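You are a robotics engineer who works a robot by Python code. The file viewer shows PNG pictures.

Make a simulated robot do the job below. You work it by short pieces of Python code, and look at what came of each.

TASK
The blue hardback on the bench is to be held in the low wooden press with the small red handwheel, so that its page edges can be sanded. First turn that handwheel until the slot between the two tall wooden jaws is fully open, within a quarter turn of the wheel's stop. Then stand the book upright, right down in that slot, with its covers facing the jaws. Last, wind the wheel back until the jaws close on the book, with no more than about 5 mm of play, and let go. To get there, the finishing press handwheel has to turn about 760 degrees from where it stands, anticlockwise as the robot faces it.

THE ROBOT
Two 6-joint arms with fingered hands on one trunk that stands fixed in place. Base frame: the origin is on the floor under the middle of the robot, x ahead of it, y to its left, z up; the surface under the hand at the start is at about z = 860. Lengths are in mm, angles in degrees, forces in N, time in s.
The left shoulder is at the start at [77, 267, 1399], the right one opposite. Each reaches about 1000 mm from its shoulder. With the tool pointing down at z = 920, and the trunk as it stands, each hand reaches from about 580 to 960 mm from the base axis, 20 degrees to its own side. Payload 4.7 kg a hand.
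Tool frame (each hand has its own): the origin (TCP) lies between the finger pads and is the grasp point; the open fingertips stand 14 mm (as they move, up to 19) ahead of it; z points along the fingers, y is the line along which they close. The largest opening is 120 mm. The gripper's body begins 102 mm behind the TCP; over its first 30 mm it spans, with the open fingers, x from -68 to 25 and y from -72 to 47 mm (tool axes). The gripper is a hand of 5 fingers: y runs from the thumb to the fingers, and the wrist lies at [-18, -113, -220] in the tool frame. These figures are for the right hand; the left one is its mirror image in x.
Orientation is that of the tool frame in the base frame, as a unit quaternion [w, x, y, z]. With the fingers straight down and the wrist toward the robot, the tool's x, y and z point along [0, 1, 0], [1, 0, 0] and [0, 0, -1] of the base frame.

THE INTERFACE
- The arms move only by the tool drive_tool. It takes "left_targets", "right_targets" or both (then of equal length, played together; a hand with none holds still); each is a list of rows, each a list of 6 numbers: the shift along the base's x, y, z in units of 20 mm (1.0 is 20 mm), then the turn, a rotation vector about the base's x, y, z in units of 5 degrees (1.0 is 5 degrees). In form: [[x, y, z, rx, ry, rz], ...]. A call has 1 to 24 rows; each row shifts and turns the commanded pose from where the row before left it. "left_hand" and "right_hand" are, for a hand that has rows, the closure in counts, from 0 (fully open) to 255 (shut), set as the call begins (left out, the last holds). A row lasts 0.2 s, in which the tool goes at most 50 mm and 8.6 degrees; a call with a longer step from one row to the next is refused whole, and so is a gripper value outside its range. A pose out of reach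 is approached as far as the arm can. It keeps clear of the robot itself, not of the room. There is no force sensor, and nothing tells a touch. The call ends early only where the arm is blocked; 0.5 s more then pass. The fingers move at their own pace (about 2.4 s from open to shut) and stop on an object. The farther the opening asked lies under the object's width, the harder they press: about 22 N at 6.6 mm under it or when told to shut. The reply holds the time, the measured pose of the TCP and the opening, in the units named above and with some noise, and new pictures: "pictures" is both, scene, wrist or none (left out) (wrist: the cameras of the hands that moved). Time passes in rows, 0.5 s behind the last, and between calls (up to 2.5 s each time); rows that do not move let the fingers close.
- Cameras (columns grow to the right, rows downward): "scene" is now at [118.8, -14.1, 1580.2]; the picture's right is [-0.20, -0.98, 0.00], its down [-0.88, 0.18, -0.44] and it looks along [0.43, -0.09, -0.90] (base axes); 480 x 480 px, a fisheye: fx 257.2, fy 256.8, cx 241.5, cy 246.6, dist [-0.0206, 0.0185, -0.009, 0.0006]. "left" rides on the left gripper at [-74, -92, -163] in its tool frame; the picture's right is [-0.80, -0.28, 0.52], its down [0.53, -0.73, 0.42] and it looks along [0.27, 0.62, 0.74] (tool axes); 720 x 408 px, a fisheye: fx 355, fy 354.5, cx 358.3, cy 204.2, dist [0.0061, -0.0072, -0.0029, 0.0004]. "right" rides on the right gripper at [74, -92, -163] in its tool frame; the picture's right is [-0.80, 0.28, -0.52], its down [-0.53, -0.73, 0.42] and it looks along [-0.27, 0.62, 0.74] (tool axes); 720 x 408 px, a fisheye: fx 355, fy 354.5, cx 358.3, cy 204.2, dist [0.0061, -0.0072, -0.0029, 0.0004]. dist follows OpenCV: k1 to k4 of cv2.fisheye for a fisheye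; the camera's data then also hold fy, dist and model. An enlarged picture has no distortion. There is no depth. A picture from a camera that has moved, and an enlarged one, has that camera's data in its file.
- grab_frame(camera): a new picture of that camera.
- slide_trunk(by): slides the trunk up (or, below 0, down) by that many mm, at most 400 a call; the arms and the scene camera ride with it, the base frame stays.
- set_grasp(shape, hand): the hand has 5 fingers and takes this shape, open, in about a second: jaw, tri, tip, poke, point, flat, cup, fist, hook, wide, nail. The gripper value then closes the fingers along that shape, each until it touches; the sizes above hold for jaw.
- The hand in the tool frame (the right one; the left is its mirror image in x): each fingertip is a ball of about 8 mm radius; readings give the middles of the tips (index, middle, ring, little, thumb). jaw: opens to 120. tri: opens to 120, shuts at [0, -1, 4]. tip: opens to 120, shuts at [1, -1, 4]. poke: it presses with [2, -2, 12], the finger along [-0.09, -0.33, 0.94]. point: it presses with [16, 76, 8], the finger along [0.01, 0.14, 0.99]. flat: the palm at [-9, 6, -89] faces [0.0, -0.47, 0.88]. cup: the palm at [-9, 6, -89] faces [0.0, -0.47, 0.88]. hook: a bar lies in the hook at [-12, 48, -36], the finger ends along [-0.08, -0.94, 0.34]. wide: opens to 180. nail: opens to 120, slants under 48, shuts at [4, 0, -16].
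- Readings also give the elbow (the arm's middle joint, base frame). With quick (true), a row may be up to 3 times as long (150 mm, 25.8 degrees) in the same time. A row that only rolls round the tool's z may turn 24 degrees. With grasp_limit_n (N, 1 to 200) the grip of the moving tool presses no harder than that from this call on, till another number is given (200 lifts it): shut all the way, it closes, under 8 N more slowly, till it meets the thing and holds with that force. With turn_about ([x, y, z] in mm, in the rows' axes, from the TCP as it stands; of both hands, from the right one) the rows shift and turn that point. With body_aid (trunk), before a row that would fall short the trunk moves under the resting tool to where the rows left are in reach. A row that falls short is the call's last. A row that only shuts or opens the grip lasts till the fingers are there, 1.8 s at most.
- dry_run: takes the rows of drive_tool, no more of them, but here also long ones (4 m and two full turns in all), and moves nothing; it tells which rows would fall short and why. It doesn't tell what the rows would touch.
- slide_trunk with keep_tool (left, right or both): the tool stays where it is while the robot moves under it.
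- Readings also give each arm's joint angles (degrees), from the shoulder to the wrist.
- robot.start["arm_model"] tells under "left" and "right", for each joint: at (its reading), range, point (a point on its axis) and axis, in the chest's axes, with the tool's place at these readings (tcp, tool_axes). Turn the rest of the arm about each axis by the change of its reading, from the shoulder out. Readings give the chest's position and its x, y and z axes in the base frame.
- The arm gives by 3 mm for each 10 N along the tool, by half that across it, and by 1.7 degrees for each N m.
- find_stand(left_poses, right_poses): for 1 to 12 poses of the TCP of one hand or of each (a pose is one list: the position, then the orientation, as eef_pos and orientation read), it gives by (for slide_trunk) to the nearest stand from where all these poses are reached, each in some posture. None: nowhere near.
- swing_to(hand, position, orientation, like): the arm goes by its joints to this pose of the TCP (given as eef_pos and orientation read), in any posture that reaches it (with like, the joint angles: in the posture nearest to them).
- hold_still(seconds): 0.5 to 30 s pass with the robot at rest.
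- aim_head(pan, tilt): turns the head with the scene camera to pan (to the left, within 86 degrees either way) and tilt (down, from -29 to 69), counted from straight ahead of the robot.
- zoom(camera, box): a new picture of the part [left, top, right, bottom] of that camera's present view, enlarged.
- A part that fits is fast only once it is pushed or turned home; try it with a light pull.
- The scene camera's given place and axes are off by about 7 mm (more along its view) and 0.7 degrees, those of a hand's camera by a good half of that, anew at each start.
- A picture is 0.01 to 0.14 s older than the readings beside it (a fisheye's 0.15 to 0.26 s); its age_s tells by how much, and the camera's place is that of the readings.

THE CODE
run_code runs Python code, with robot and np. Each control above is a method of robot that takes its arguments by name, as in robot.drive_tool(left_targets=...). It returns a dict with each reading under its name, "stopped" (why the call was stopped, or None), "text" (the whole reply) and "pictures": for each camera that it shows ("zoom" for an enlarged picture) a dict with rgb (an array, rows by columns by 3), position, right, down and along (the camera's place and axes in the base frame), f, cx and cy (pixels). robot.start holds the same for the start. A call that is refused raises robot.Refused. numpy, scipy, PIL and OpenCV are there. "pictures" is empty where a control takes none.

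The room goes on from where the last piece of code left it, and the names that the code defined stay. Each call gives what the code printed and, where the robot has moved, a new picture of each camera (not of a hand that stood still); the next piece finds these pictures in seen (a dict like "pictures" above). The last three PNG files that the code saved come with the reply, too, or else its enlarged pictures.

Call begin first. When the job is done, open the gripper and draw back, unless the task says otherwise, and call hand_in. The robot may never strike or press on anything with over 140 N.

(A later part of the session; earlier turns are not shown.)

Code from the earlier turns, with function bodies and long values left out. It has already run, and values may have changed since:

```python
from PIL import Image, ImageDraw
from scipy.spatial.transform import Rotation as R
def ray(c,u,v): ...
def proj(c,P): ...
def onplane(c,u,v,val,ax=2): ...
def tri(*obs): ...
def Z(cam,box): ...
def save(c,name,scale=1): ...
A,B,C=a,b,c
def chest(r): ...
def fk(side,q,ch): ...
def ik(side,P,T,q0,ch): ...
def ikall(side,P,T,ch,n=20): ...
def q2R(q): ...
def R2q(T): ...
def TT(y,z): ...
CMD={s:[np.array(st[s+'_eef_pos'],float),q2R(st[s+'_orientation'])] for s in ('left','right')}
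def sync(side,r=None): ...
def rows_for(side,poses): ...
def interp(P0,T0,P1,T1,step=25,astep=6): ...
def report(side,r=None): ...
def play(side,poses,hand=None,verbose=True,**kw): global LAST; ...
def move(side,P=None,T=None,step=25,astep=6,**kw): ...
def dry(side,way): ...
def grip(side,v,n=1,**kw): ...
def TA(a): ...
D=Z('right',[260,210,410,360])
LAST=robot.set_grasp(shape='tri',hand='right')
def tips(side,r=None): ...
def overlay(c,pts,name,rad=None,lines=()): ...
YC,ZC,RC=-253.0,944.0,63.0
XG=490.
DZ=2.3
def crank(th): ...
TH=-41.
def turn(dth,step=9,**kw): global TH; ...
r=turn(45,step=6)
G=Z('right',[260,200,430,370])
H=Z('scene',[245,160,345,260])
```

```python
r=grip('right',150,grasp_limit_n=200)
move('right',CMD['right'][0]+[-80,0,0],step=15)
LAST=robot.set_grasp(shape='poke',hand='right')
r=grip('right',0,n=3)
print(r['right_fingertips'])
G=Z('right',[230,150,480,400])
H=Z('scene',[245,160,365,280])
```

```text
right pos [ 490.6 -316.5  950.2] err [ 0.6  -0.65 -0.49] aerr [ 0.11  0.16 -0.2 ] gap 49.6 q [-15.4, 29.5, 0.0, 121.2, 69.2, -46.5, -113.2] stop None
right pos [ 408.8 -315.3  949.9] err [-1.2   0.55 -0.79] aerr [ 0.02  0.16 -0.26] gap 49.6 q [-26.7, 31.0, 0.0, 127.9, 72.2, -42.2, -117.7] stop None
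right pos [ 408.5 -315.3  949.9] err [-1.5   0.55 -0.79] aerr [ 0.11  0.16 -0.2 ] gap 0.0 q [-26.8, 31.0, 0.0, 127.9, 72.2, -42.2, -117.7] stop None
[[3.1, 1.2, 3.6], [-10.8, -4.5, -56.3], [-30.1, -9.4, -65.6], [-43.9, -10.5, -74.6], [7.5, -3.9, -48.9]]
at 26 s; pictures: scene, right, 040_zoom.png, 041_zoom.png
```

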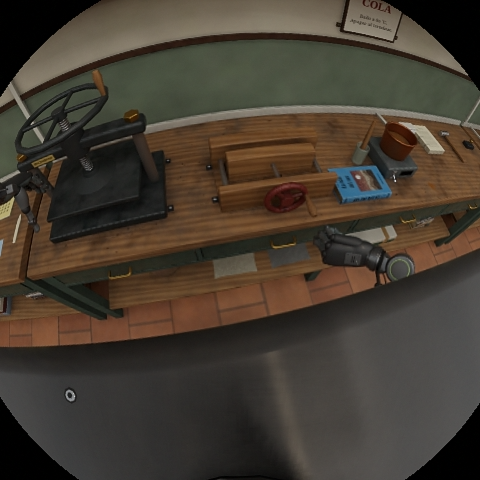

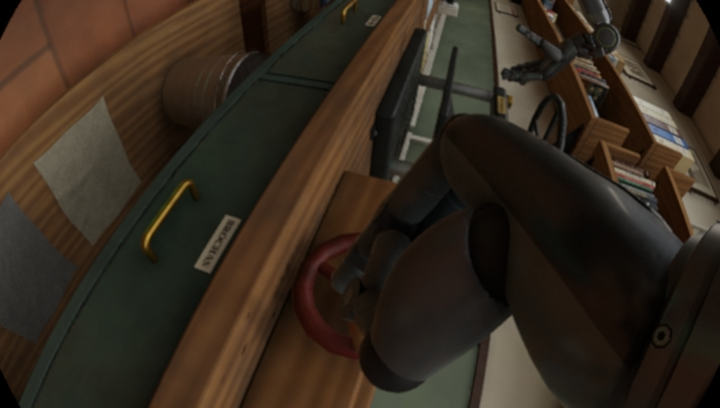

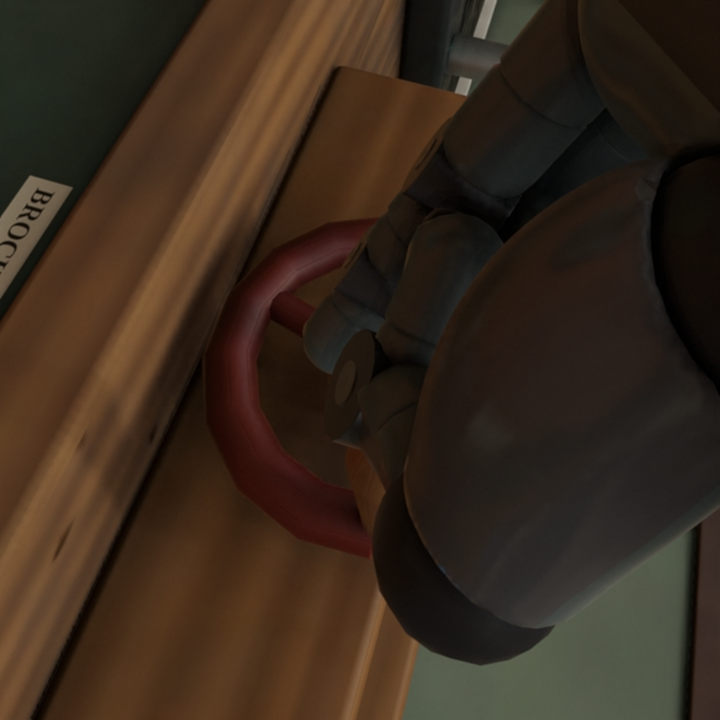

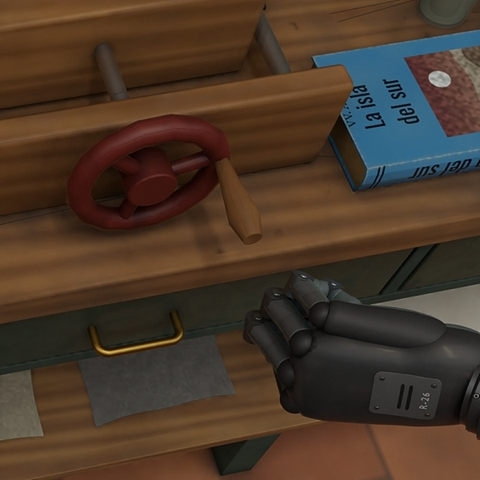

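```python
sync('left')
TL=TT([0.34,-0.94,0],[0,-0.3,-0.95])
print(dry('left',[(np.array([420,452,1130.]),CMD['left'][1]),(np.array([400,200,1100.]),TT([0.8,-0.6,0],[0,0,-1])),(np.array([420,30,980.]),TL)]))
move('left',[420,452,1130])
move('left',[400,200,1100],TT([0.8,-0.6,0],[0,0,-1]))
move('left',[420,30,980],TL)
```

```text
left hand would fall short: row 2, 3 (row 2: joint 3 at its end (1 is at the shoulder); short by 239.0 mm and 35.0 degrees; the last pose is in reach with the trunk moved by -400.0 mm; with body_aid the robot looks for a place from which the rows are in reach)
left fingertips at the last pose, as now bent (base frame): [[436.0, -35.0, 998.0], [455.0, -28.0, 995.0], [474.0, -21.0, 998.0], [490.0, -6.0, 1016.0], [394.0, 90.0, 959.0]]
left pos [ 418.6  450.9 1131.7] err [-1.4 -1.1  1.7] aerr [-0.08  0.08  0.  ] gap 119.6 q [-11.9, 90.9, 0.0, 142.9, 49.7, -60.5, 60.7] stop None
left pos [ 417.5  439.1 1130.4] err [ 17.5 239.1  30.4] aerr [ 0.05  0.16 34.93] gap 119.6 q [-9.2, 87.0, 0.0, 143.9, 51.0, -64.3, 56.9] stop None
left pos [ 438.1  268.1 1010.2] err [ 18.1 238.1  30.2] aerr [ 0.02 10.84 33.17] gap 119.6 q [-2.9, 36.7, 0.0, 132.0, 60.8, -74.2, -0.3] stop None
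at 33 s; pictures: scene, left
```

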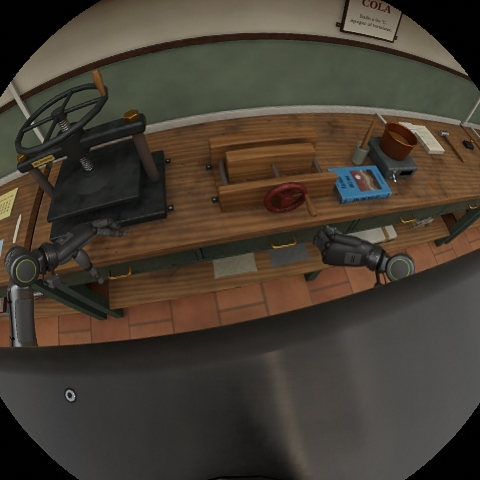

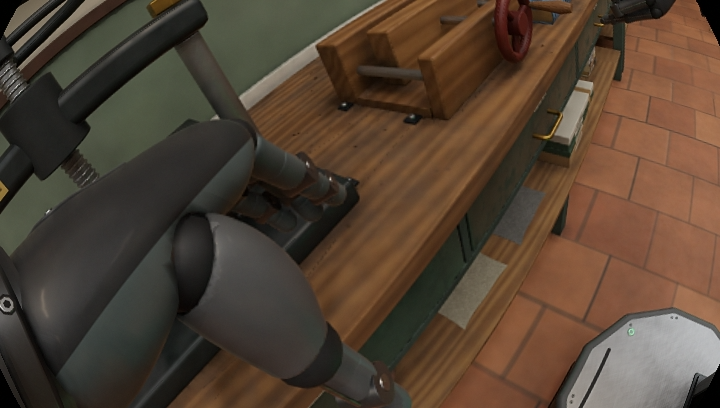

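```python
print(LAST['text'][:300])
sync('left')
def play(side,poses,hand=None,verbose=True,check=True,tol=10,**kw):
    global LAST
    for i in range(0,len(poses),24):
        ps=poses[i:i+24]; args={side+'_targets':rows_for(side,ps)}
        if check and np.abs(np.array(args[side+'_targets'])).max()>1e-6:
            t=robot.dry_run(**args)['text']
            if not t.startswith('every row is in reach'): raise RuntimeError(t)
        if hand is not None: args[side+'_hand']=hand
        r=robot.drive_tool(**args,**kw); LAST=r
        CMD[side]=[np.array(ps[-1][0],float),ps[-1][1]]
        e=np.linalg.norm(np.array(r[side+'_eef_pos'])-CMD[side][0])
        if r['stopped'] or e>tol:
            report(side); print(r['text'][:600]); sync(side); raise RuntimeError('stopped/short: '+str(r['stopped']))
    if verbose: report(side)
    return r
ch=chest(LAST)
TL=TT([0.2,-0.85,0.45],[-0.1,-0.45,-0.85])
for P in ([430,100,980],[430,60,960],[430,150,980]):
    print(P,ik('left',np.array(P,float),TL,LAST['left_joint angles'],ch), P+TL@np.array([-74,-92,-163]), TL@np.array([.27,.62,.74]))
print(dry('left',[(np.array([430,100,980.]),TL)]))
```

```text
clock: 32.6
left_eef_pos: [438.1, 268.1, 1010.2]
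left_orientation: [0.134, 0.874, 0.461, -0.074]
left_finger_gap: 119.6
left_shape: jaw
left_fingertips: [[-7.5, 67.9, 3.9], [13.2, 67.8, 4.2], [32.5, 69.4, -0.2], [50.6, 66.1, -22.0], [0.3, -69.3, 3.8]]
left_joint angles: [-2.9, 36.7, 0.0, 132.0, 60.8
[430, 100, 980] (array([  6.55,   8.68,   0.  , 114.39,  73.51, -96.06, -47.22]), np.float64(2.2375633098434075e-13)) [ 356.24  246.64 1096.47] [ 0.31 -0.85 -0.43]
[430, 60, 960] (array([  5.78,   1.23,   0.  , 112.2 ,  66.26, -97.96, -51.07]), np.float64(2.432975141401113e-13)) [ 356.24  206.64 1076.47] [ 0.31 -0.85 -0.43]
[430, 150, 980] (array([  5.89,  17.21,   0.  , 113.06,  81.26, -92.33, -48.41]), np.float64(2.8274839317662637e-13)) [ 356.24  296.64 1096.47] [ 0.31 -0.85 -0.43]
every row is in reach
left fingertips at the last pose, as now bent (base frame): [[436.0, 39.0, 1008.0], [456.0, 41.0, 1003.0], [476.0, 45.0, 1004.0], [495.0, 60.0, 1019.0], [416.0, 160.0, 947.0]]
at 33 s; pictures: scene
```

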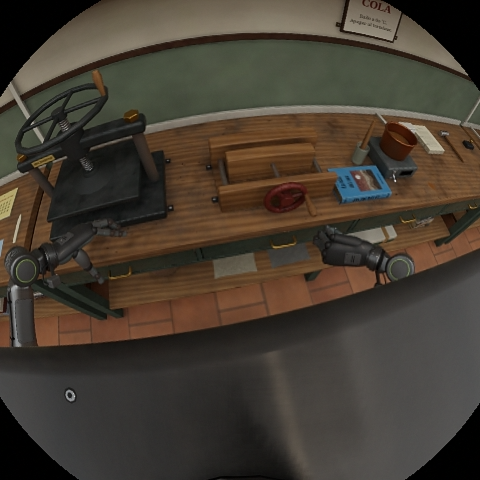

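```python
move('left',[440,80,970],TL)
c=robot.grab_frame(camera='left')['pictures']['left']
u,v=proj(c,[450,-300,950]); print(u,v)
L=Z('left',[int(u-80),int(v-80),int(u+80),int(v+80)])
```

```text
left pos [440.9  81.4 969.8] err [ 0.9  1.4 -0.2] aerr [-0.19  0.06  0.09] gap 119.6 q [6.9, 5.6, 0.0, 112.5, 70.7, -96.5, -49.1] stop None
384.35718722588143 117.9624544465508
at 36 s; pictures: scene, left, 053_zoom.png
```

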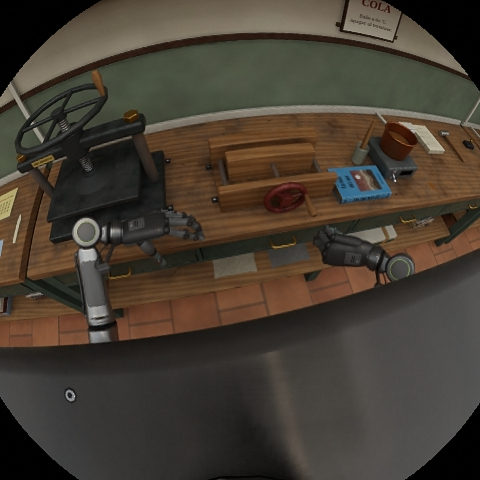

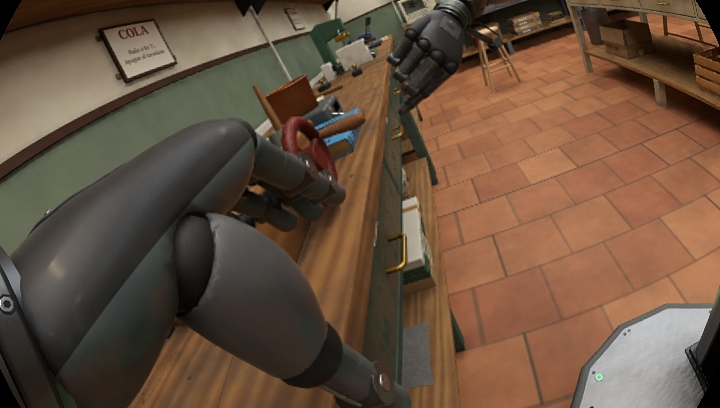

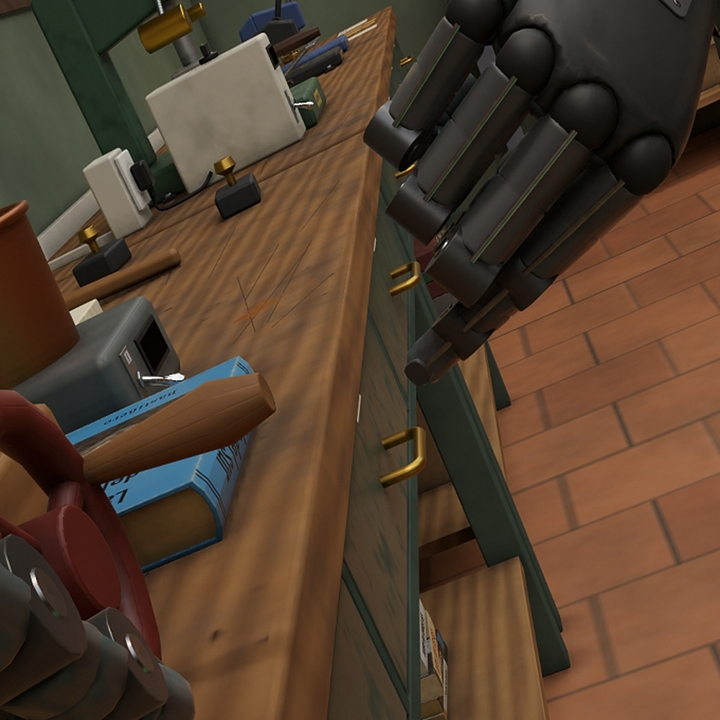

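```python
P=np.array(LAST['right_eef_pos']);T=q2R(LAST['right_orientation'])
for n,h,l in (('little',(302,284),(390,142)),('ring',(274,303),(416,213)),('mid',(257,323),(457,275))):
    p,e=tri((H,*h),(L,*l)); print(n,p,e,'tool',T.T@(p-P))
print(proj(L,tips('right')[0]), tips('right')[0])
p,e=tri((H,252,239),(L,266,393)); print('handle tip',p,e, np.degrees(np.arctan2(p[2]-940,-(p[1]+250))))
p,e=tri((H,154,188),(L,88,558)); print('hub',p,e)
```

```text
little [ 396.57 -301.74 1022.07] [5.8, 5.8] tool [-56.    15.82 -48.26]
ring [ 396.42 -287.43  999.3 ] [5.7, 5.7] tool [-36.2   30.12 -37.01]
mid [ 391.93 -279.38  976.57] [4.6, 4.6] tool [-14.28  38.15 -29.5 ]
[448.9  353.87] [ 411.66 -316.41  944.91]
handle tip [ 475.25 -308.58  959.36] [5.1, 5.1] 18.288509105256544
hub [ 549.61 -249.12  944.99] [4.3, 4.3]
at 36 s; pictures: none, as the robot has not moved
```

```python
d=np.array([-0.09,-0.30,0.95]); d/=np.linalg.norm(d)
xx=np.array([1.,0,0]); xx-=d*(xx@d); xx/=np.linalg.norm(xx)
# tool d -> +X, tool xx -> -Z
Mt=np.array([xx,np.cross(d,xx),d]).T; Mb=np.array([[0,0,-1.],[0,1,0],[1,0,0]]).T
TP=Mb@Mt.T; print(TP, np.linalg.det(TP))
TIP=np.array([3.1,1.2,3.6])
def fpos(th,x=495.,r=RC): return np.array([x,YC-r*np.cos(np.radians(th)),ZC+r*np.sin(np.radians(th))])-TP@TIP
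way=[(fpos(-22,410),TP)]+[(fpos(t),TP) for t in range(-22,360,30)]
print(dry('right',way))
ch=chest(LAST); q=LAST['right_joint angles']
for p,t in way:
    q,e=ik('right',p,t,q,ch); print(q,round(e,1),fk('right',q,ch)[2][3])
```

```text
[[-0.09 -0.3   0.95]
 [ 0.    0.95  0.3 ]
 [-1.    0.03 -0.09]] 0.9999999999999999
right hand would fall short: row 1, 2, 3, 10, 11, 12, 13, 14 (row 1: joint 6 at its end (1 is at the shoulder); short by 8.0 mm and 9.0 degrees; another posture of the arm reaches the last pose; with body_aid the robot looks for a place from which the rows are in reach)
right fingertips at the last pose, as now bent (base frame): [[496.0, -312.0, 920.0], [442.0, -335.0, 939.0], [435.0, -342.0, 958.0], [429.0, -346.0, 973.0], [446.0, -332.0, 920.0]]
[ -23.9    30.03    0.    110.44  112.43  -50.73 -172.  ] 38.5 [ -79.42 -474.29 1051.99]
[ -13.45   28.67    0.    101.36  112.4   -52.6  -172.  ] 25.5 [  -2.37 -471.35 1028.1 ]
[ -13.95   31.26    0.    104.15  115.44  -51.19 -172.  ] 14.1 [  -5.16 -487.91 1038.21]
[ -14.37   31.68    0.    107.47  116.21  -49.93 -171.65] 0.0 [  -8.12 -490.42 1040.34]
[ -14.24   29.56    0.    112.63  109.77  -48.56 -164.83] 0.0 [  -8.04 -476.83 1032.24]
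[ -13.9    24.7     0.    115.56  102.15  -49.62 -159.94] 0.0 [  -6.91 -444.68 1015.49]
[ -13.83   18.78    0.    115.36   96.58  -52.16 -159.56] 0.0 [  -7.2  -403.73  999.19]
[ -14.03   14.16    0.    112.11   94.78  -54.35 -163.62] 0.0 [  -8.62 -370.66  989.69]
[ -14.04   12.3     0.    106.76   96.72  -55.51 -170.05] 0.0 [  -8.49 -357.17  986.52]
[ -13.64   13.28    0.    103.02   98.14  -55.68 -172.  ] 11.1 [  -5.51 -364.47  987.65]
[ -13.22   16.26    0.    100.69  100.33  -55.25 -172.  ] 23.8 [  -2.52 -386.08  992.82]
[ -13.02   20.35    0.     99.49  103.95  -54.6  -172.  ] 31.0 [  -0.79 -415.09 1002.12]
[ -13.1    24.75    0.     99.7   108.26  -53.75 -172.  ] 31.5 [  -0.75 -445.37 1014.71]
[ -13.45   28.67    0.    101.36  112.4   -52.6  -172.  ] 25.5 [  -2.37 -471.35 1028.1 ]
at 36 s; pictures: scene
```

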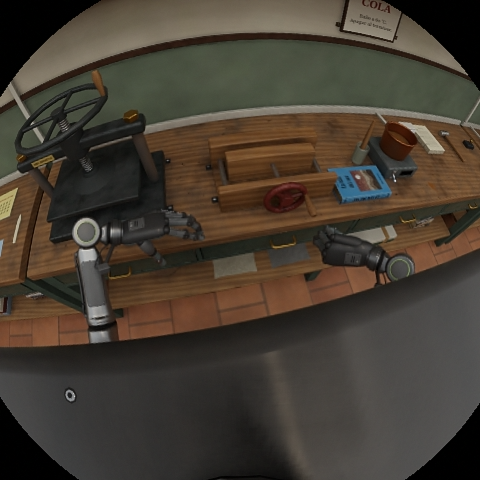

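```python
TP0=TP.copy()
for roll in (20,30,45,60,90,-30):
    TP=R.from_euler('x',roll,degrees=True).as_matrix()@TP0
    q=LAST['right_joint angles']; Q=[];E=[]
    for t in range(-22,360,60):
        q,e=ik('right',fpos(t),TP,q,ch); Q.append(q);E.append(e)
    Q=np.array(Q); print(roll,Q.min(0),Q.max(0),round(max(E),1))
```

```text
20 [ -13.96   12.45    0.     92.64  116.07  -57.77 -172.  ] [ -11.96   28.28    0.    105.76  132.34  -52.78 -172.  ] 58.6
30 [ -13.69   11.05    0.     88.14  124.87  -60.96 -172.  ] [ -11.21   26.16    0.    102.8   140.35  -54.53 -172.  ] 68.8
45 [ -13.2     8.34    0.     78.93  137.8   -69.7  -172.  ] [  -9.38   22.34    0.     97.49  152.27  -58.68 -172.  ] 76.1
60 [ -12.45    4.87    0.     66.36  149.75  -80.44 -172.  ] [  -6.48   17.52    0.     91.09  163.37  -64.54 -172.  ] 69.7
90 [ -15.24   -5.9     0.     59.65  164.    -86.41 -172.  ] [  -6.22    6.94    0.     89.83  164.    -64.9  -166.71] 117.1
-30 [ -14.17    9.13    0.    110.47   55.05  -68.41 -166.11] [ -10.54   32.78    0.    129.84   77.13  -53.53 -140.86] 0.0
at 36 s; pictures: none, as the robot has not moved
```

```python
TP=R.from_euler('x',-35,degrees=True).as_matrix()@TP0
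print(dry('right',[(fpos(-22,410),TP)]+[(fpos(t),TP) for t in range(-22,360,30)]))
move('right',fpos(-22,420),TP,step=15)
move('right',fpos(-22,460),TP,step=15)
def look():
    global H,L
    H=Z('scene',[245,160,345,260])
    c=robot.grab_frame(camera='left')['pictures']['left']
    u,v=proj(c,[490,-253,944])
    L=Z('left',[int(u-75),int(v-75),int(u+75),int(v+75)])
look()
```

```text
every row is in reach
right fingertips at the last pose, as now bent (base frame): [[496.0, -312.0, 920.0], [442.0, -320.0, 949.0], [435.0, -315.0, 969.0], [429.0, -309.0, 983.0], [446.0, -328.0, 932.0]]
right pos [ 418.3 -311.7  921.8] err [ 1.08 -0.39 -2.63] aerr [ 0.1   0.15 -0.17] gap 0.0 q [-24.6, 29.1, 0.0, 122.7, 71.9, -52.0, -161.6] stop None
right pos [ 457.4 -311.6  923.2] err [ 0.18 -0.29 -1.23] aerr [ 0.18  0.19 -0.1 ] gap 0.0 q [-19.2, 28.4, 0.0, 119.6, 70.6, -53.9, -159.5] stop None
at 39 s; pictures: scene, right, 062_zoom.png, 064_zoom.png
```

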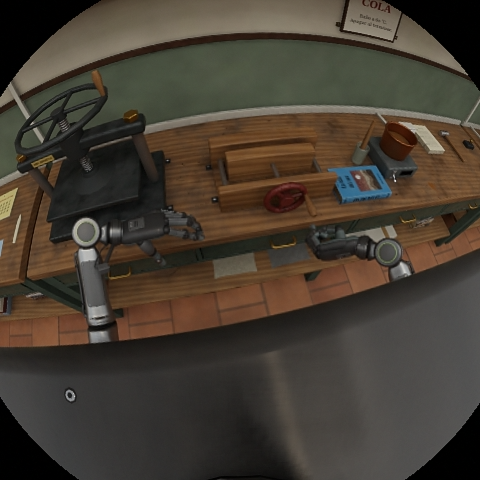

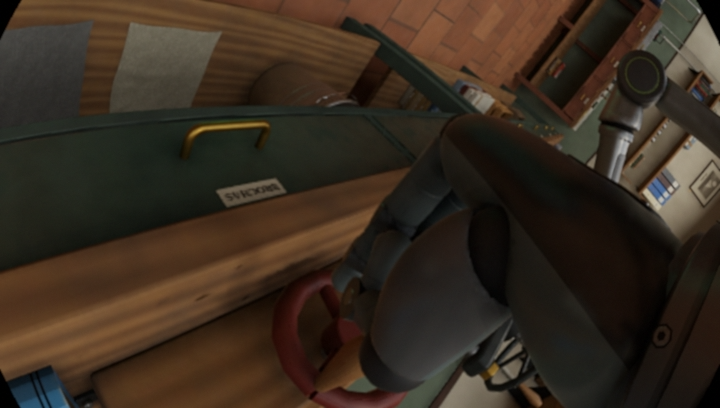

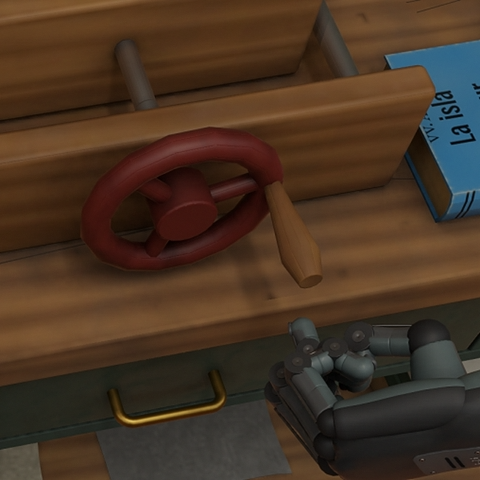

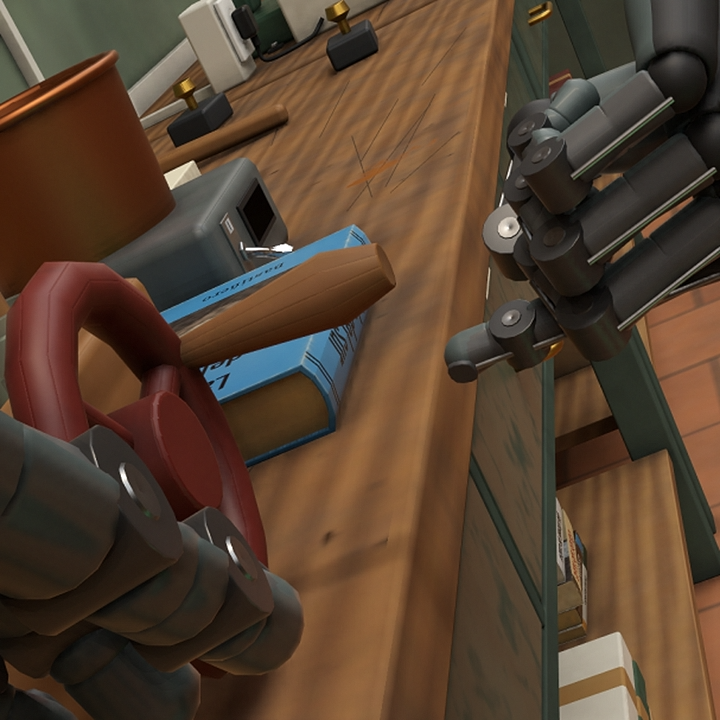

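```python
print('tip',tips('right')[0],onplane(L,465,357,-311,1))
print('mid DIP front',onplane(L,484,232,-305,1),onplane(L,484,232,-320,1))
print('handle tip',onplane(L,388,267,-312,1),'fat',onplane(L,335,285,-312,1))
print(proj(H,tips('right')[0]),proj(H,tips('right')[1]),proj(H,tips('right')[4]))
print(proj(L,tips('right')[0]),proj(L,tips('right')[1]),proj(L,tips('right')[4]))
move('right',fpos(-22,491),TP,step=8)
look()
```

```text
tip [ 460.17 -311.7   919.16] [ 468.   -311.    920.35]
mid DIP front [ 443.37 -305.    959.43] [ 445.55 -320.    955.83]
handle tip [ 479.27 -312.    960.26] fat [ 498.86 -312.    962.1 ]
[303.8  323.18] [355.02 367.8 ] [356.73 371.2 ]
[486.7  350.75] [599.59 204.86] [603.34 249.63]
right pos [ 488.8 -312.6  923. ] err [ 0.58 -1.29 -1.43] aerr [ 0.17  0.14 -0.26] gap 0.0 q [-15.0, 27.9, 0.0, 116.7, 69.9, -55.2, -158.4] stop None
at 41 s; pictures: scene, right, 068_zoom.png, 070_zoom.png
```

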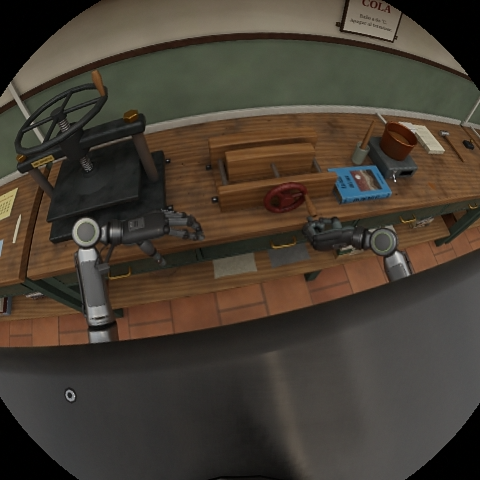

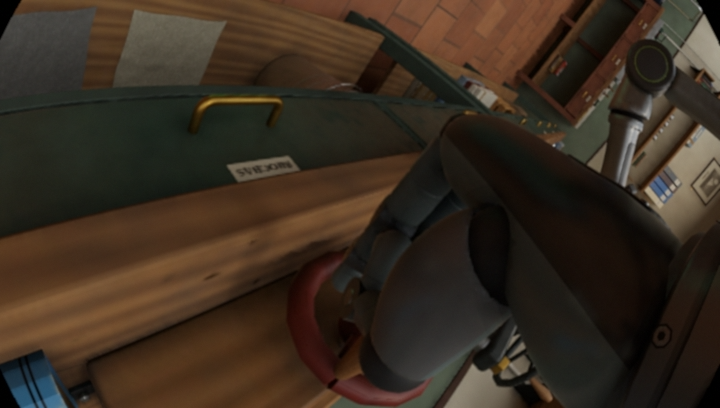

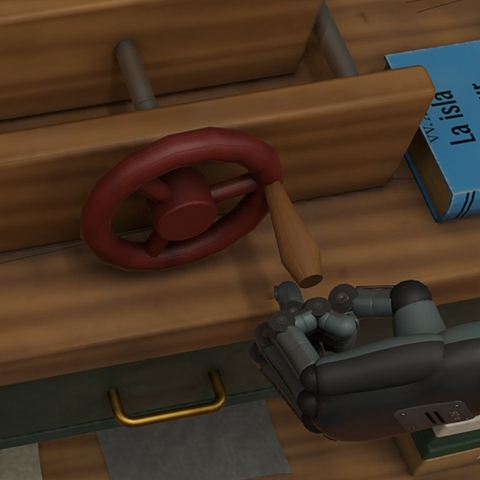

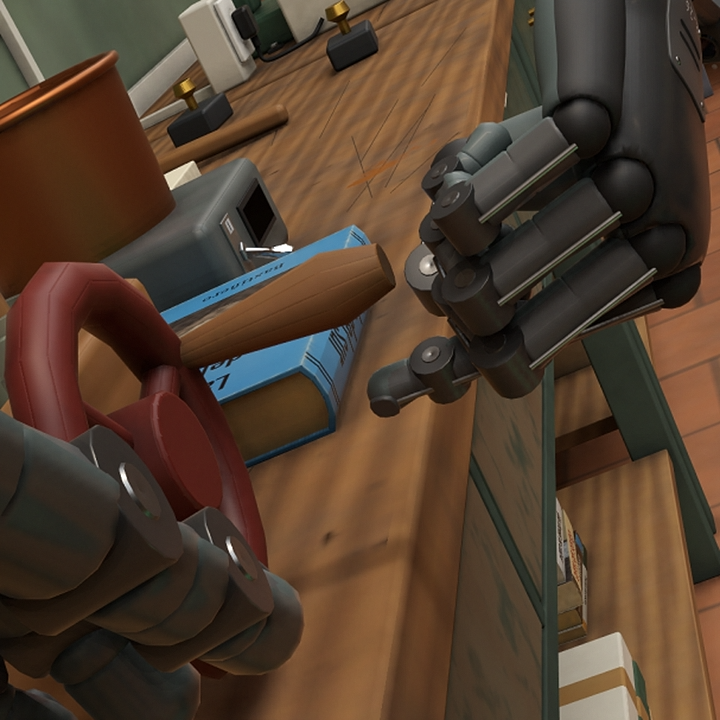

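```python
FT=-22.; XF=491.
def push(to,step=6,**kw):
    global FT
    dth=to-FT; n=max(1,int(np.ceil(abs(dth)/step))); ths=FT+dth*np.arange(1,n+1)/n
    r=play('right',[(fpos(t,XF),TP) for t in ths],**kw); FT=to
    tp=tips('right')[0]
    print('FT',FT,'tip tool',r['right_fingertips'][0],'tip',tp,'ang',np.degrees(np.arctan2(tp[2]-ZC,-(tp[1]-YC))).round(1),'r',np.hypot(tp[2]-ZC,tp[1]-YC).round(1))
    return r
def hang(u,v,c=None):
    p=onplane(c or H,u,v,472.8,0); return np.degrees(np.arctan2(p[2]-939.5,-(p[1]+249.7))).round(1), np.hypot(p[2]-939.5,p[1]+249.7).round(1)
print(hang(310,281))
push(20); push(70)
look()
```

```text
(np.float64(13.2), np.float64(62.7))
right pos [ 488.2 -312.8  968. ] err [-0.02 -0.7  -1.58] aerr [ 0.15  0.3  -0.3 ] gap 0.0 q [-14.2, 32.2, 0.0, 123.1, 68.6, -55.9, -149.5] stop None
FT 20 tip tool [2.8, -2.1, 2.4] tip [ 490.83 -315.61  966.21] ang 19.5 r 66.4
right pos [ 487.9 -274.  1006.3] err [-0.32  0.44 -0.93] aerr [ 0.17  0.14 -0.26] gap 0.0 q [-11.7, 28.4, 0.0, 130.8, 61.2, -62.6, -140.2] stop None
FT 70 tip tool [1.8, 3.5, 4.1] tip [ 490.58 -271.43 1002.  ] ang 72.4 r 60.9
at 45 s; pictures: scene, right, 076_zoom.png, 078_zoom.png
```

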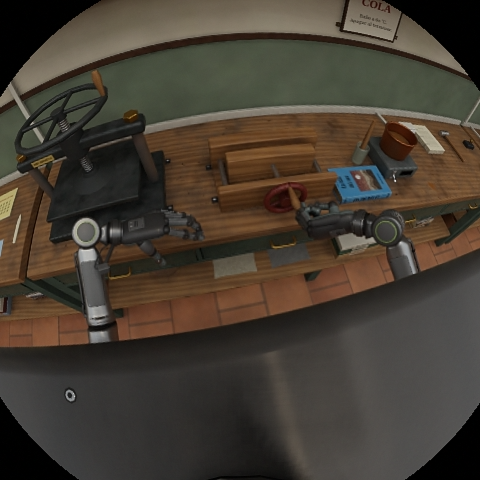

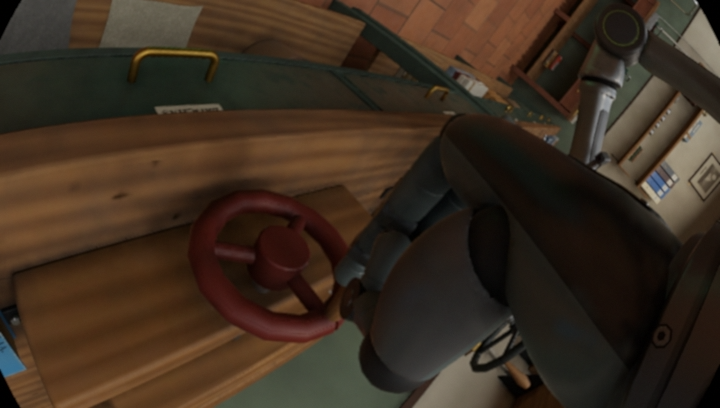

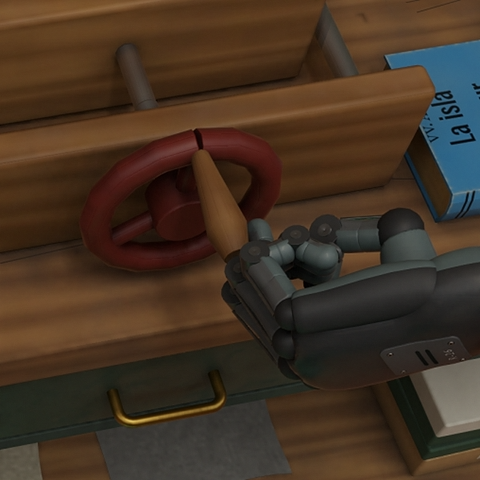

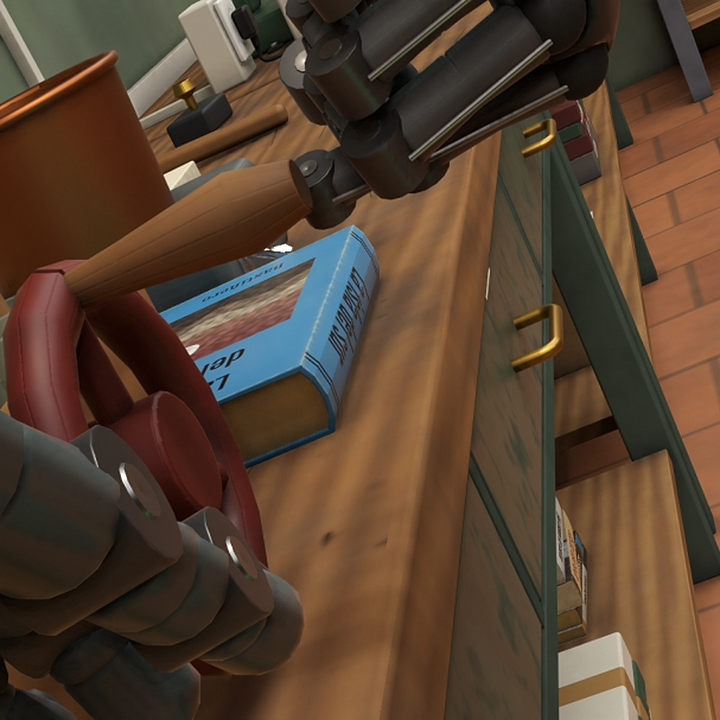

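```python
push(115); push(160)
H1=Z('scene',[245,160,345,260])
push(205); push(250)
look()
```

```text
right pos [ 489.9 -226.  1004.7] err [ 1.68  0.27 -0.43] aerr [ 0.1   0.15 -0.17] gap 0.0 q [-10.5, 17.3, 0.0, 132.9, 53.5, -70.7, -141.5] stop None
FT 115 tip tool [3.2, 0.2, 4.2] tip [ 493.53 -226.84 1000.95] ang 114.7 r 62.7
right pos [ 488.3 -193.1  969.6] err [0.08 0.6  0.02] aerr [ 0.1   0.15 -0.17] gap 0.0 q [-12.3, 7.6, 0.0, 129.2, 49.0, -72.3, -150.4] stop None
FT 160 tip tool [2.1, 4.3, 4.9] tip [ 491.47 -189.91  964.44] ang 162.1 r 66.3
right pos [ 488.8 -195.3  921.2] err [ 0.58  0.5  -0.21] aerr [ 0.21  0.04 -0.06] gap 0.0 q [-14.2, 6.3, 0.0, 121.8, 51.1, -67.2, -158.6] stop None
FT 205 tip tool [3.5, 1.5, 3.7] tip [ 491.55 -195.36  916.66] ang -154.6 r 63.8
right pos [ 488.3 -230.7  886.8] err [ 0.08  0.65 -2.03] aerr [ 0.3   0.14 -0.02] gap 0.0 q [-14.8, 12.0, 0.0, 115.5, 58.2, -61.0, -163.2] stop None
FT 250 tip tool [2.4, 4.5, 5.1] tip [ 491.57 -227.45  881.25] ang -112.2 r 67.8
at 54 s; pictures: scene, right, 084_zoom.png, 089_zoom.png, 091_zoom.png
```

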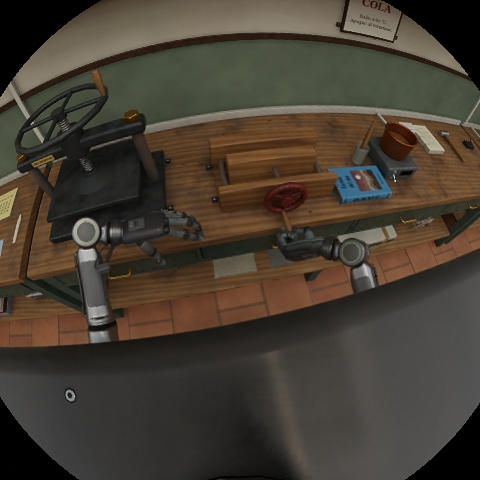

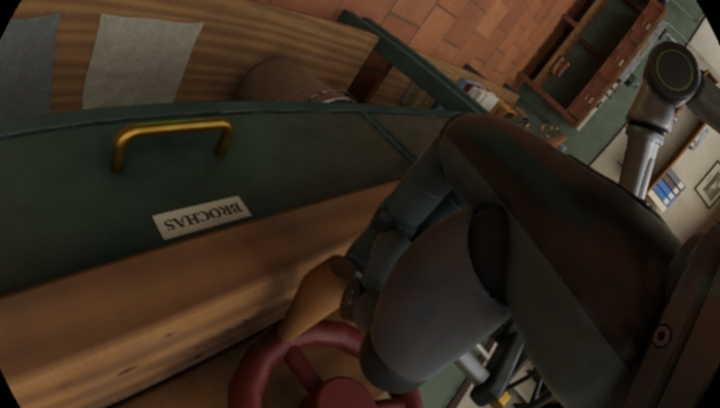

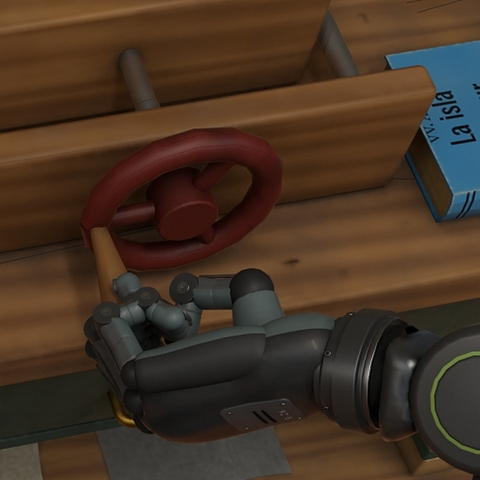

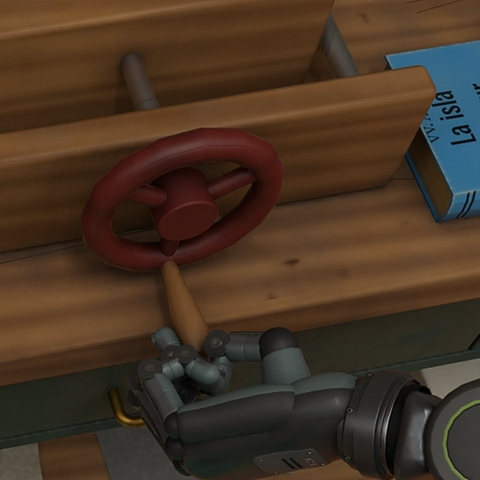

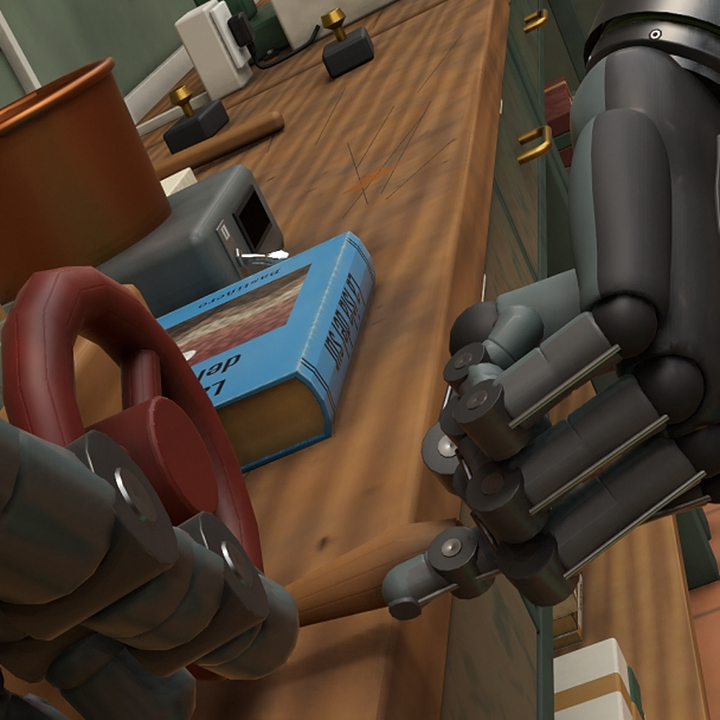

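```python
for t in (295,340): push(t)
H1=Z('scene',[245,160,345,260])
for t in (400,460,520,570,610): push(t)
look()
```

```text
right pos [ 489.  -278.3  889.5] err [ 0.78  1.22 -1.44] aerr [ 0.18  0.19 -0.1 ] gap 0.0 q [-14.9, 20.2, 0.0, 113.6, 65.7, -57.1, -163.3] stop None
FT 295 tip tool [2.4, 4.5, 5.1] tip [ 492.27 -275.07  883.94] ang -69.8 r 64.0
right pos [ 488.5 -311.3  925.7] err [ 0.28  0.8  -0.79] aerr [ 0.18  0.19 -0.1 ] gap 0.0 q [-14.9, 28.1, 0.0, 116.9, 69.8, -55.3, -158.0] stop None
FT 340 tip tool [2.6, 2.6, 4.8] tip [ 492.03 -309.76  921.04] ang -22.0 r 61.2
right pos [ 489.  -303.   985.2] err [ 0.78 -1.84 -3.33] aerr [ 0.18  0.19 -0.1 ] gap 0.0 q [-13.4, 32.2, 0.0, 126.3, 66.3, -57.6, -145.1] stop None
FT 400 tip tool [1.9, 3.0, 3.5] tip [ 491.24 -301.    981.22] ang 37.8 r 60.7
right pos [ 488.9 -242.4 1009.1] err [ 0.68 -0.44 -0.98] aerr [ 0.18  0.21 -0.29] gap 0.0 q [-10.6, 21.4, 0.0, 132.9, 55.9, -68.3, -139.9] stop None
FT 460 tip tool [1.7, 2.1, 3.7] tip [ 491.63 -240.97 1005.71] ang 101.0 r 62.9
right pos [ 487.9 -194.1  968.4] err [-0.32 -0.4  -1.18] aerr [ 0.18  0.21 -0.29] gap 0.0 q [-12.3, 7.5, 0.0, 129.1, 49.0, -72.3, -150.5] stop None
FT 520 tip tool [1.8, 4.2, 4.9] tip [ 491.13 -190.82  963.54] ang 162.6 r 65.2
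right pos [ 489.1 -197.5  917.1] err [0.88 0.84 0.57] aerr [ 0.1   0.15 -0.17] gap 0.0 q [-14.3, 6.6, 0.0, 121.0, 51.7, -66.5, -159.3] stop None
FT 570 tip tool [1.8, 4.2, 4.9] tip [ 492.33 -194.22  912.23] ang -151.6 r 66.8
right pos [ 488.5 -230.5  887.4] err [ 0.28  0.85 -1.43] aerr [ 0.1   0.15 -0.17] gap 0.0 q [-14.9, 11.8, 0.0, 115.6, 58.0, -61.1, -163.2] stop None
FT 610 tip tool [1.9, 2.8, 3.9] tip [ 491.19 -228.59  883.43] ang -112.0 r 65.3
at 71 s; pictures: scene, 097_zoom.png, 108_zoom.png, 110_zoom.png
```

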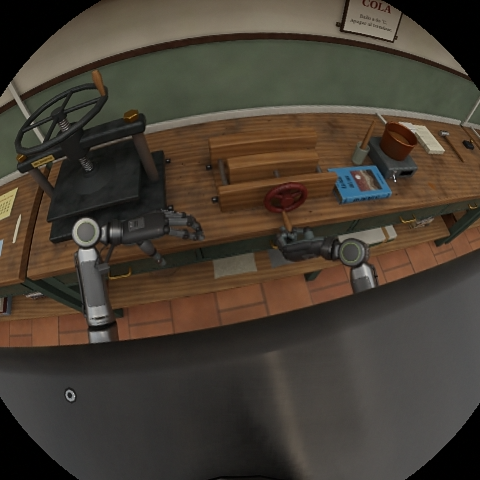

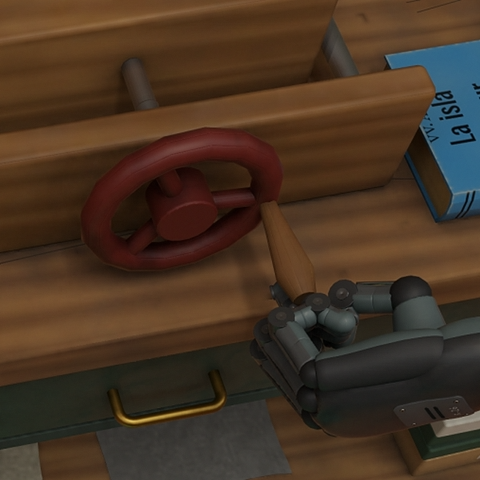

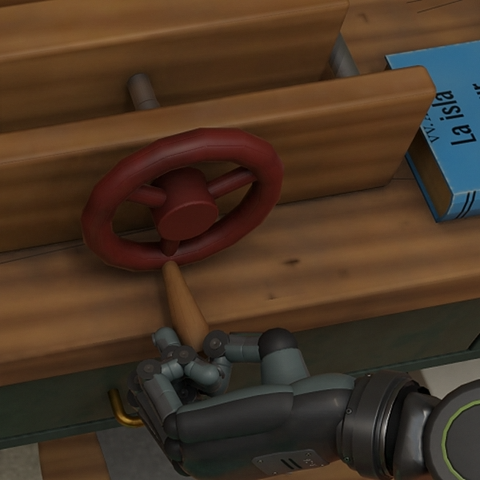

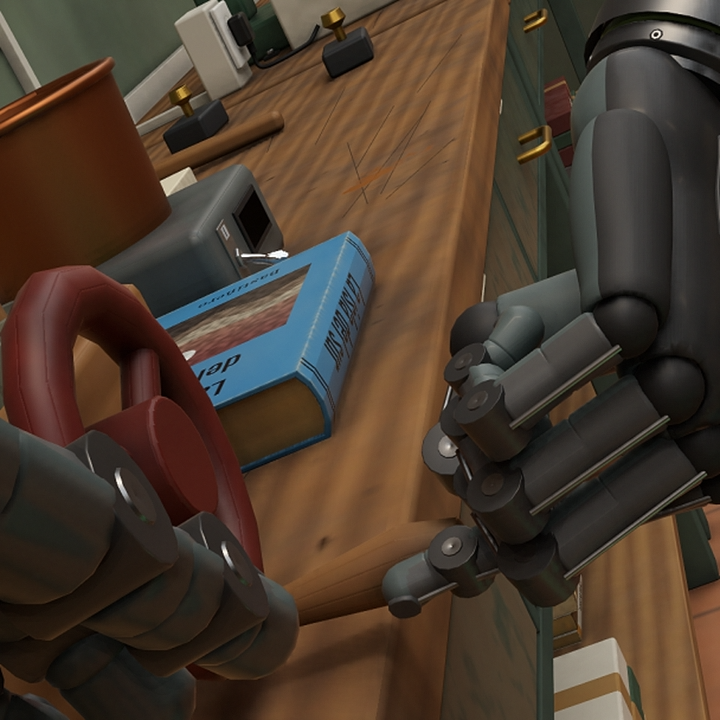

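```python
def lag():
    tp=tips('right')[0]; a=np.degrees(np.arctan2(tp[2]-ZC,-(tp[1]-YC)))
    return (FT-a+180)%360-180
push(655,verbose=False); push(675,step=5,verbose=False)
for t in range(683,716,8):
    push(t,step=4,verbose=False); print('  lag',lag())
    if lag()>6: break
look()
```

```text
FT 655 tip tool [1.9, 3.9, 4.3] tip [ 490.04 -275.43  884.16] ang -69.5 r 63.9
FT 675 tip tool [1.9, 3.9, 4.3] tip [ 490.84 -295.23  896.76] ang -48.2 r 63.4
FT 683 tip tool [1.9, 3.9, 4.3] tip [ 490.24 -300.83  903.86] ang -40.0 r 62.4
  lag 3.007262014042908
FT 691 tip tool [1.4, 3.0, 4.0] tip [ 491.47 -305.12  912.31] ang -31.3 r 61.0
  lag 2.301017013689716
FT 699 tip tool [0.4, 8.1, 4.7] tip [ 490.1  -306.14  919.29] ang -24.9 r 58.6
  lag 3.9393806868923775
FT 707 tip tool [1.6, 1.2, 3.1] tip [ 490.43 -314.45  929.2 ] ang -13.5 r 63.2
  lag 0.5417262819704547
FT 715 tip tool [3.0, 5.4, 4.9] tip [ 489.8  -314.88  928.58] ang -14.0 r 63.8
  lag 8.992146603918968
at 80 s; pictures: scene, right, 126_zoom.png, 128_zoom.png
```

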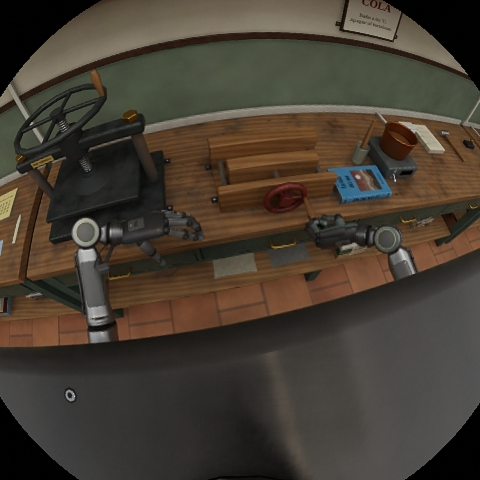

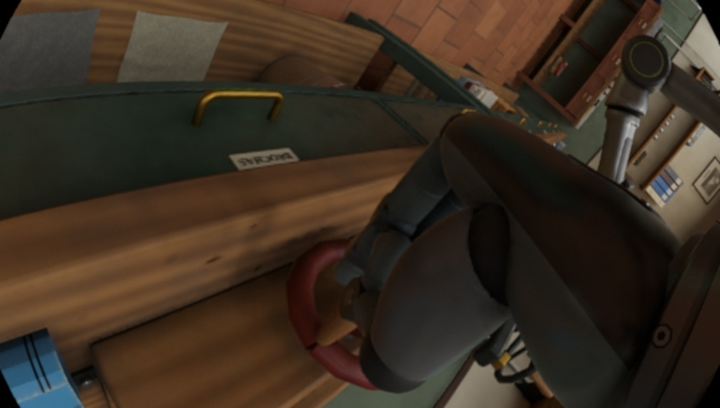

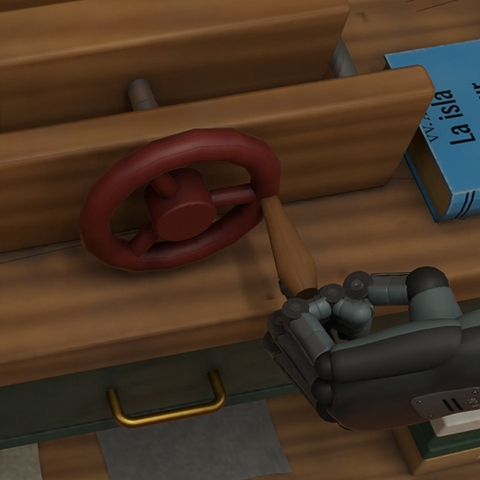

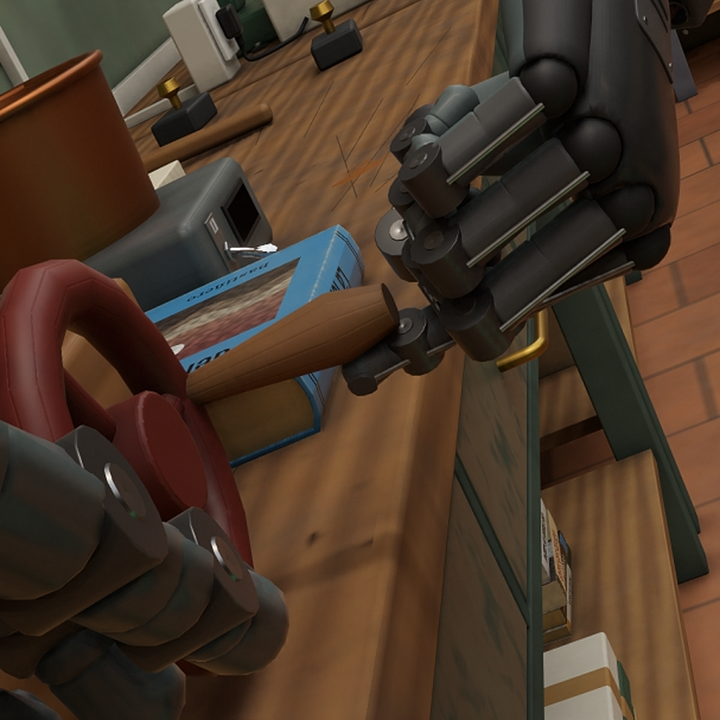

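```python
push(690,step=5)
move('right',fpos(-30,410),TP,step=15)
H=Z('scene',[245,160,345,260])
S=Z('scene',[195,110,355,245])
```

```text
right pos [ 487.4 -308.3  915.6] err [-0.82 -0.84 -0.93] aerr [ 0.18  0.19 -0.1 ] gap 0.0 q [-15.0, 26.7, 0.0, 115.8, 69.6, -55.3, -159.7] stop None
FT 690 tip tool [2.8, -2.1, 2.9] tip [ 490.52 -311.    913.69] ang -27.6 r 65.4
right pos [ 405.5 -308.   915.8] err [-1.72 -0.54 -0.73] aerr [ 0.18  0.19 -0.1 ] gap 0.0 q [-26.0, 27.9, 0.0, 122.6, 71.9, -51.9, -163.4] stop None
at 83 s; pictures: scene, right, 134_zoom.png, 135_zoom.png
```

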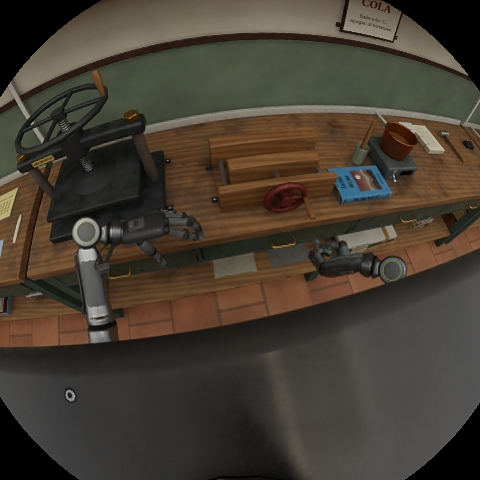

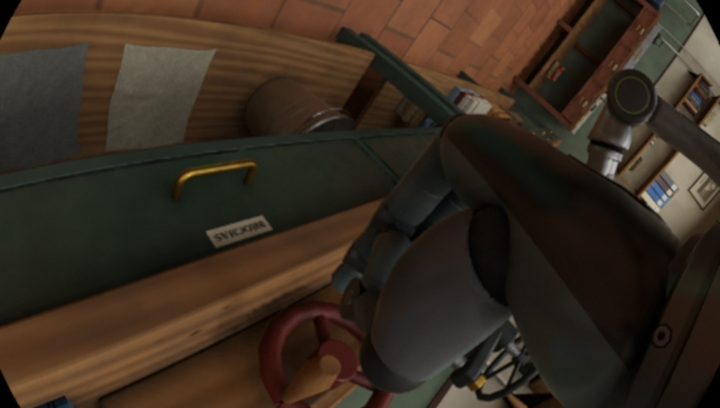

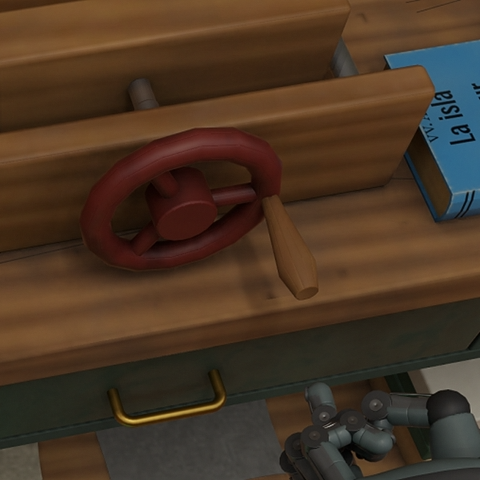

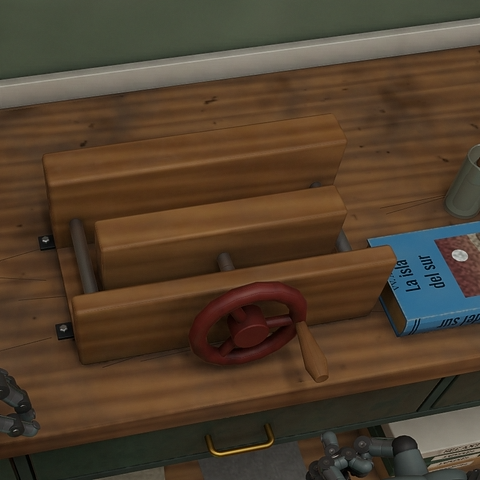

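```python
print(hang(307,293))
TD=TT([1,0,0],[0,0,-1])
print(dry('right',[(np.array([410,-350,980.]),TA(60)),(np.array([430,-400,1100.]),TA(30)),(np.array([520,-500,1130.]),TD),(np.array([700,-520,1130.]),TD)]))
move('right',[410,-350,980],TA(60))
move('right',[430,-400,1100],TA(30))
move('right',[520,-500,1130],TD)
LAST=robot.set_grasp(shape='wide',hand='right')
r=grip('right',0,n=2); print(r['right_fingertips'])
```

```text
(np.float64(-2.0), np.float64(63.9))
every row is in reach
right fingertips at the last pose, as now bent (base frame): [[700.0, -517.0, 1125.0], [695.0, -531.0, 1185.0], [691.0, -550.0, 1195.0], [690.0, -564.0, 1203.0], [696.0, -513.0, 1178.0]]
right pos [ 410.3 -351.6  979.5] err [ 0.3 -1.6 -0.5] aerr [ 0.21 -0.1  -0.14] gap 0.0 q [-27.7, 41.5, 0.0, 129.2, 77.6, -35.7, -114.4] stop None
right pos [ 429.9 -401.8 1099.4] err [-0.1 -1.8 -0.6] aerr [0.22 0.2  0.06] gap 0.0 q [-11.8, 79.6, 0.0, 132.0, 94.3, -45.2, -70.8] stop None
right pos [ 520.  -501.  1129.8] err [ 0.  -1.  -0.2] aerr [ 0.08  0.24 -0.  ] gap 0.0 q [5.2, 73.9, 0.0, 124.5, 58.0, -72.9, 36.3] stop None
right pos [ 520.2 -500.9 1129.4] err [ 0.2 -0.9 -0.6] aerr [0.08 0.24 0.16] gap 179.5 q [5.3, 73.8, 0.0, 124.5, 58.0, -73.0, 36.2] stop None
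[[6.9, 97.7, -19.2], [-13.0, 99.4, -18.0], [-33.2, 99.3, -22.2], [-55.1, 94.4, -46.5], [-0.6, -99.9, -18.9]]
at 93 s; pictures: scene, right
```

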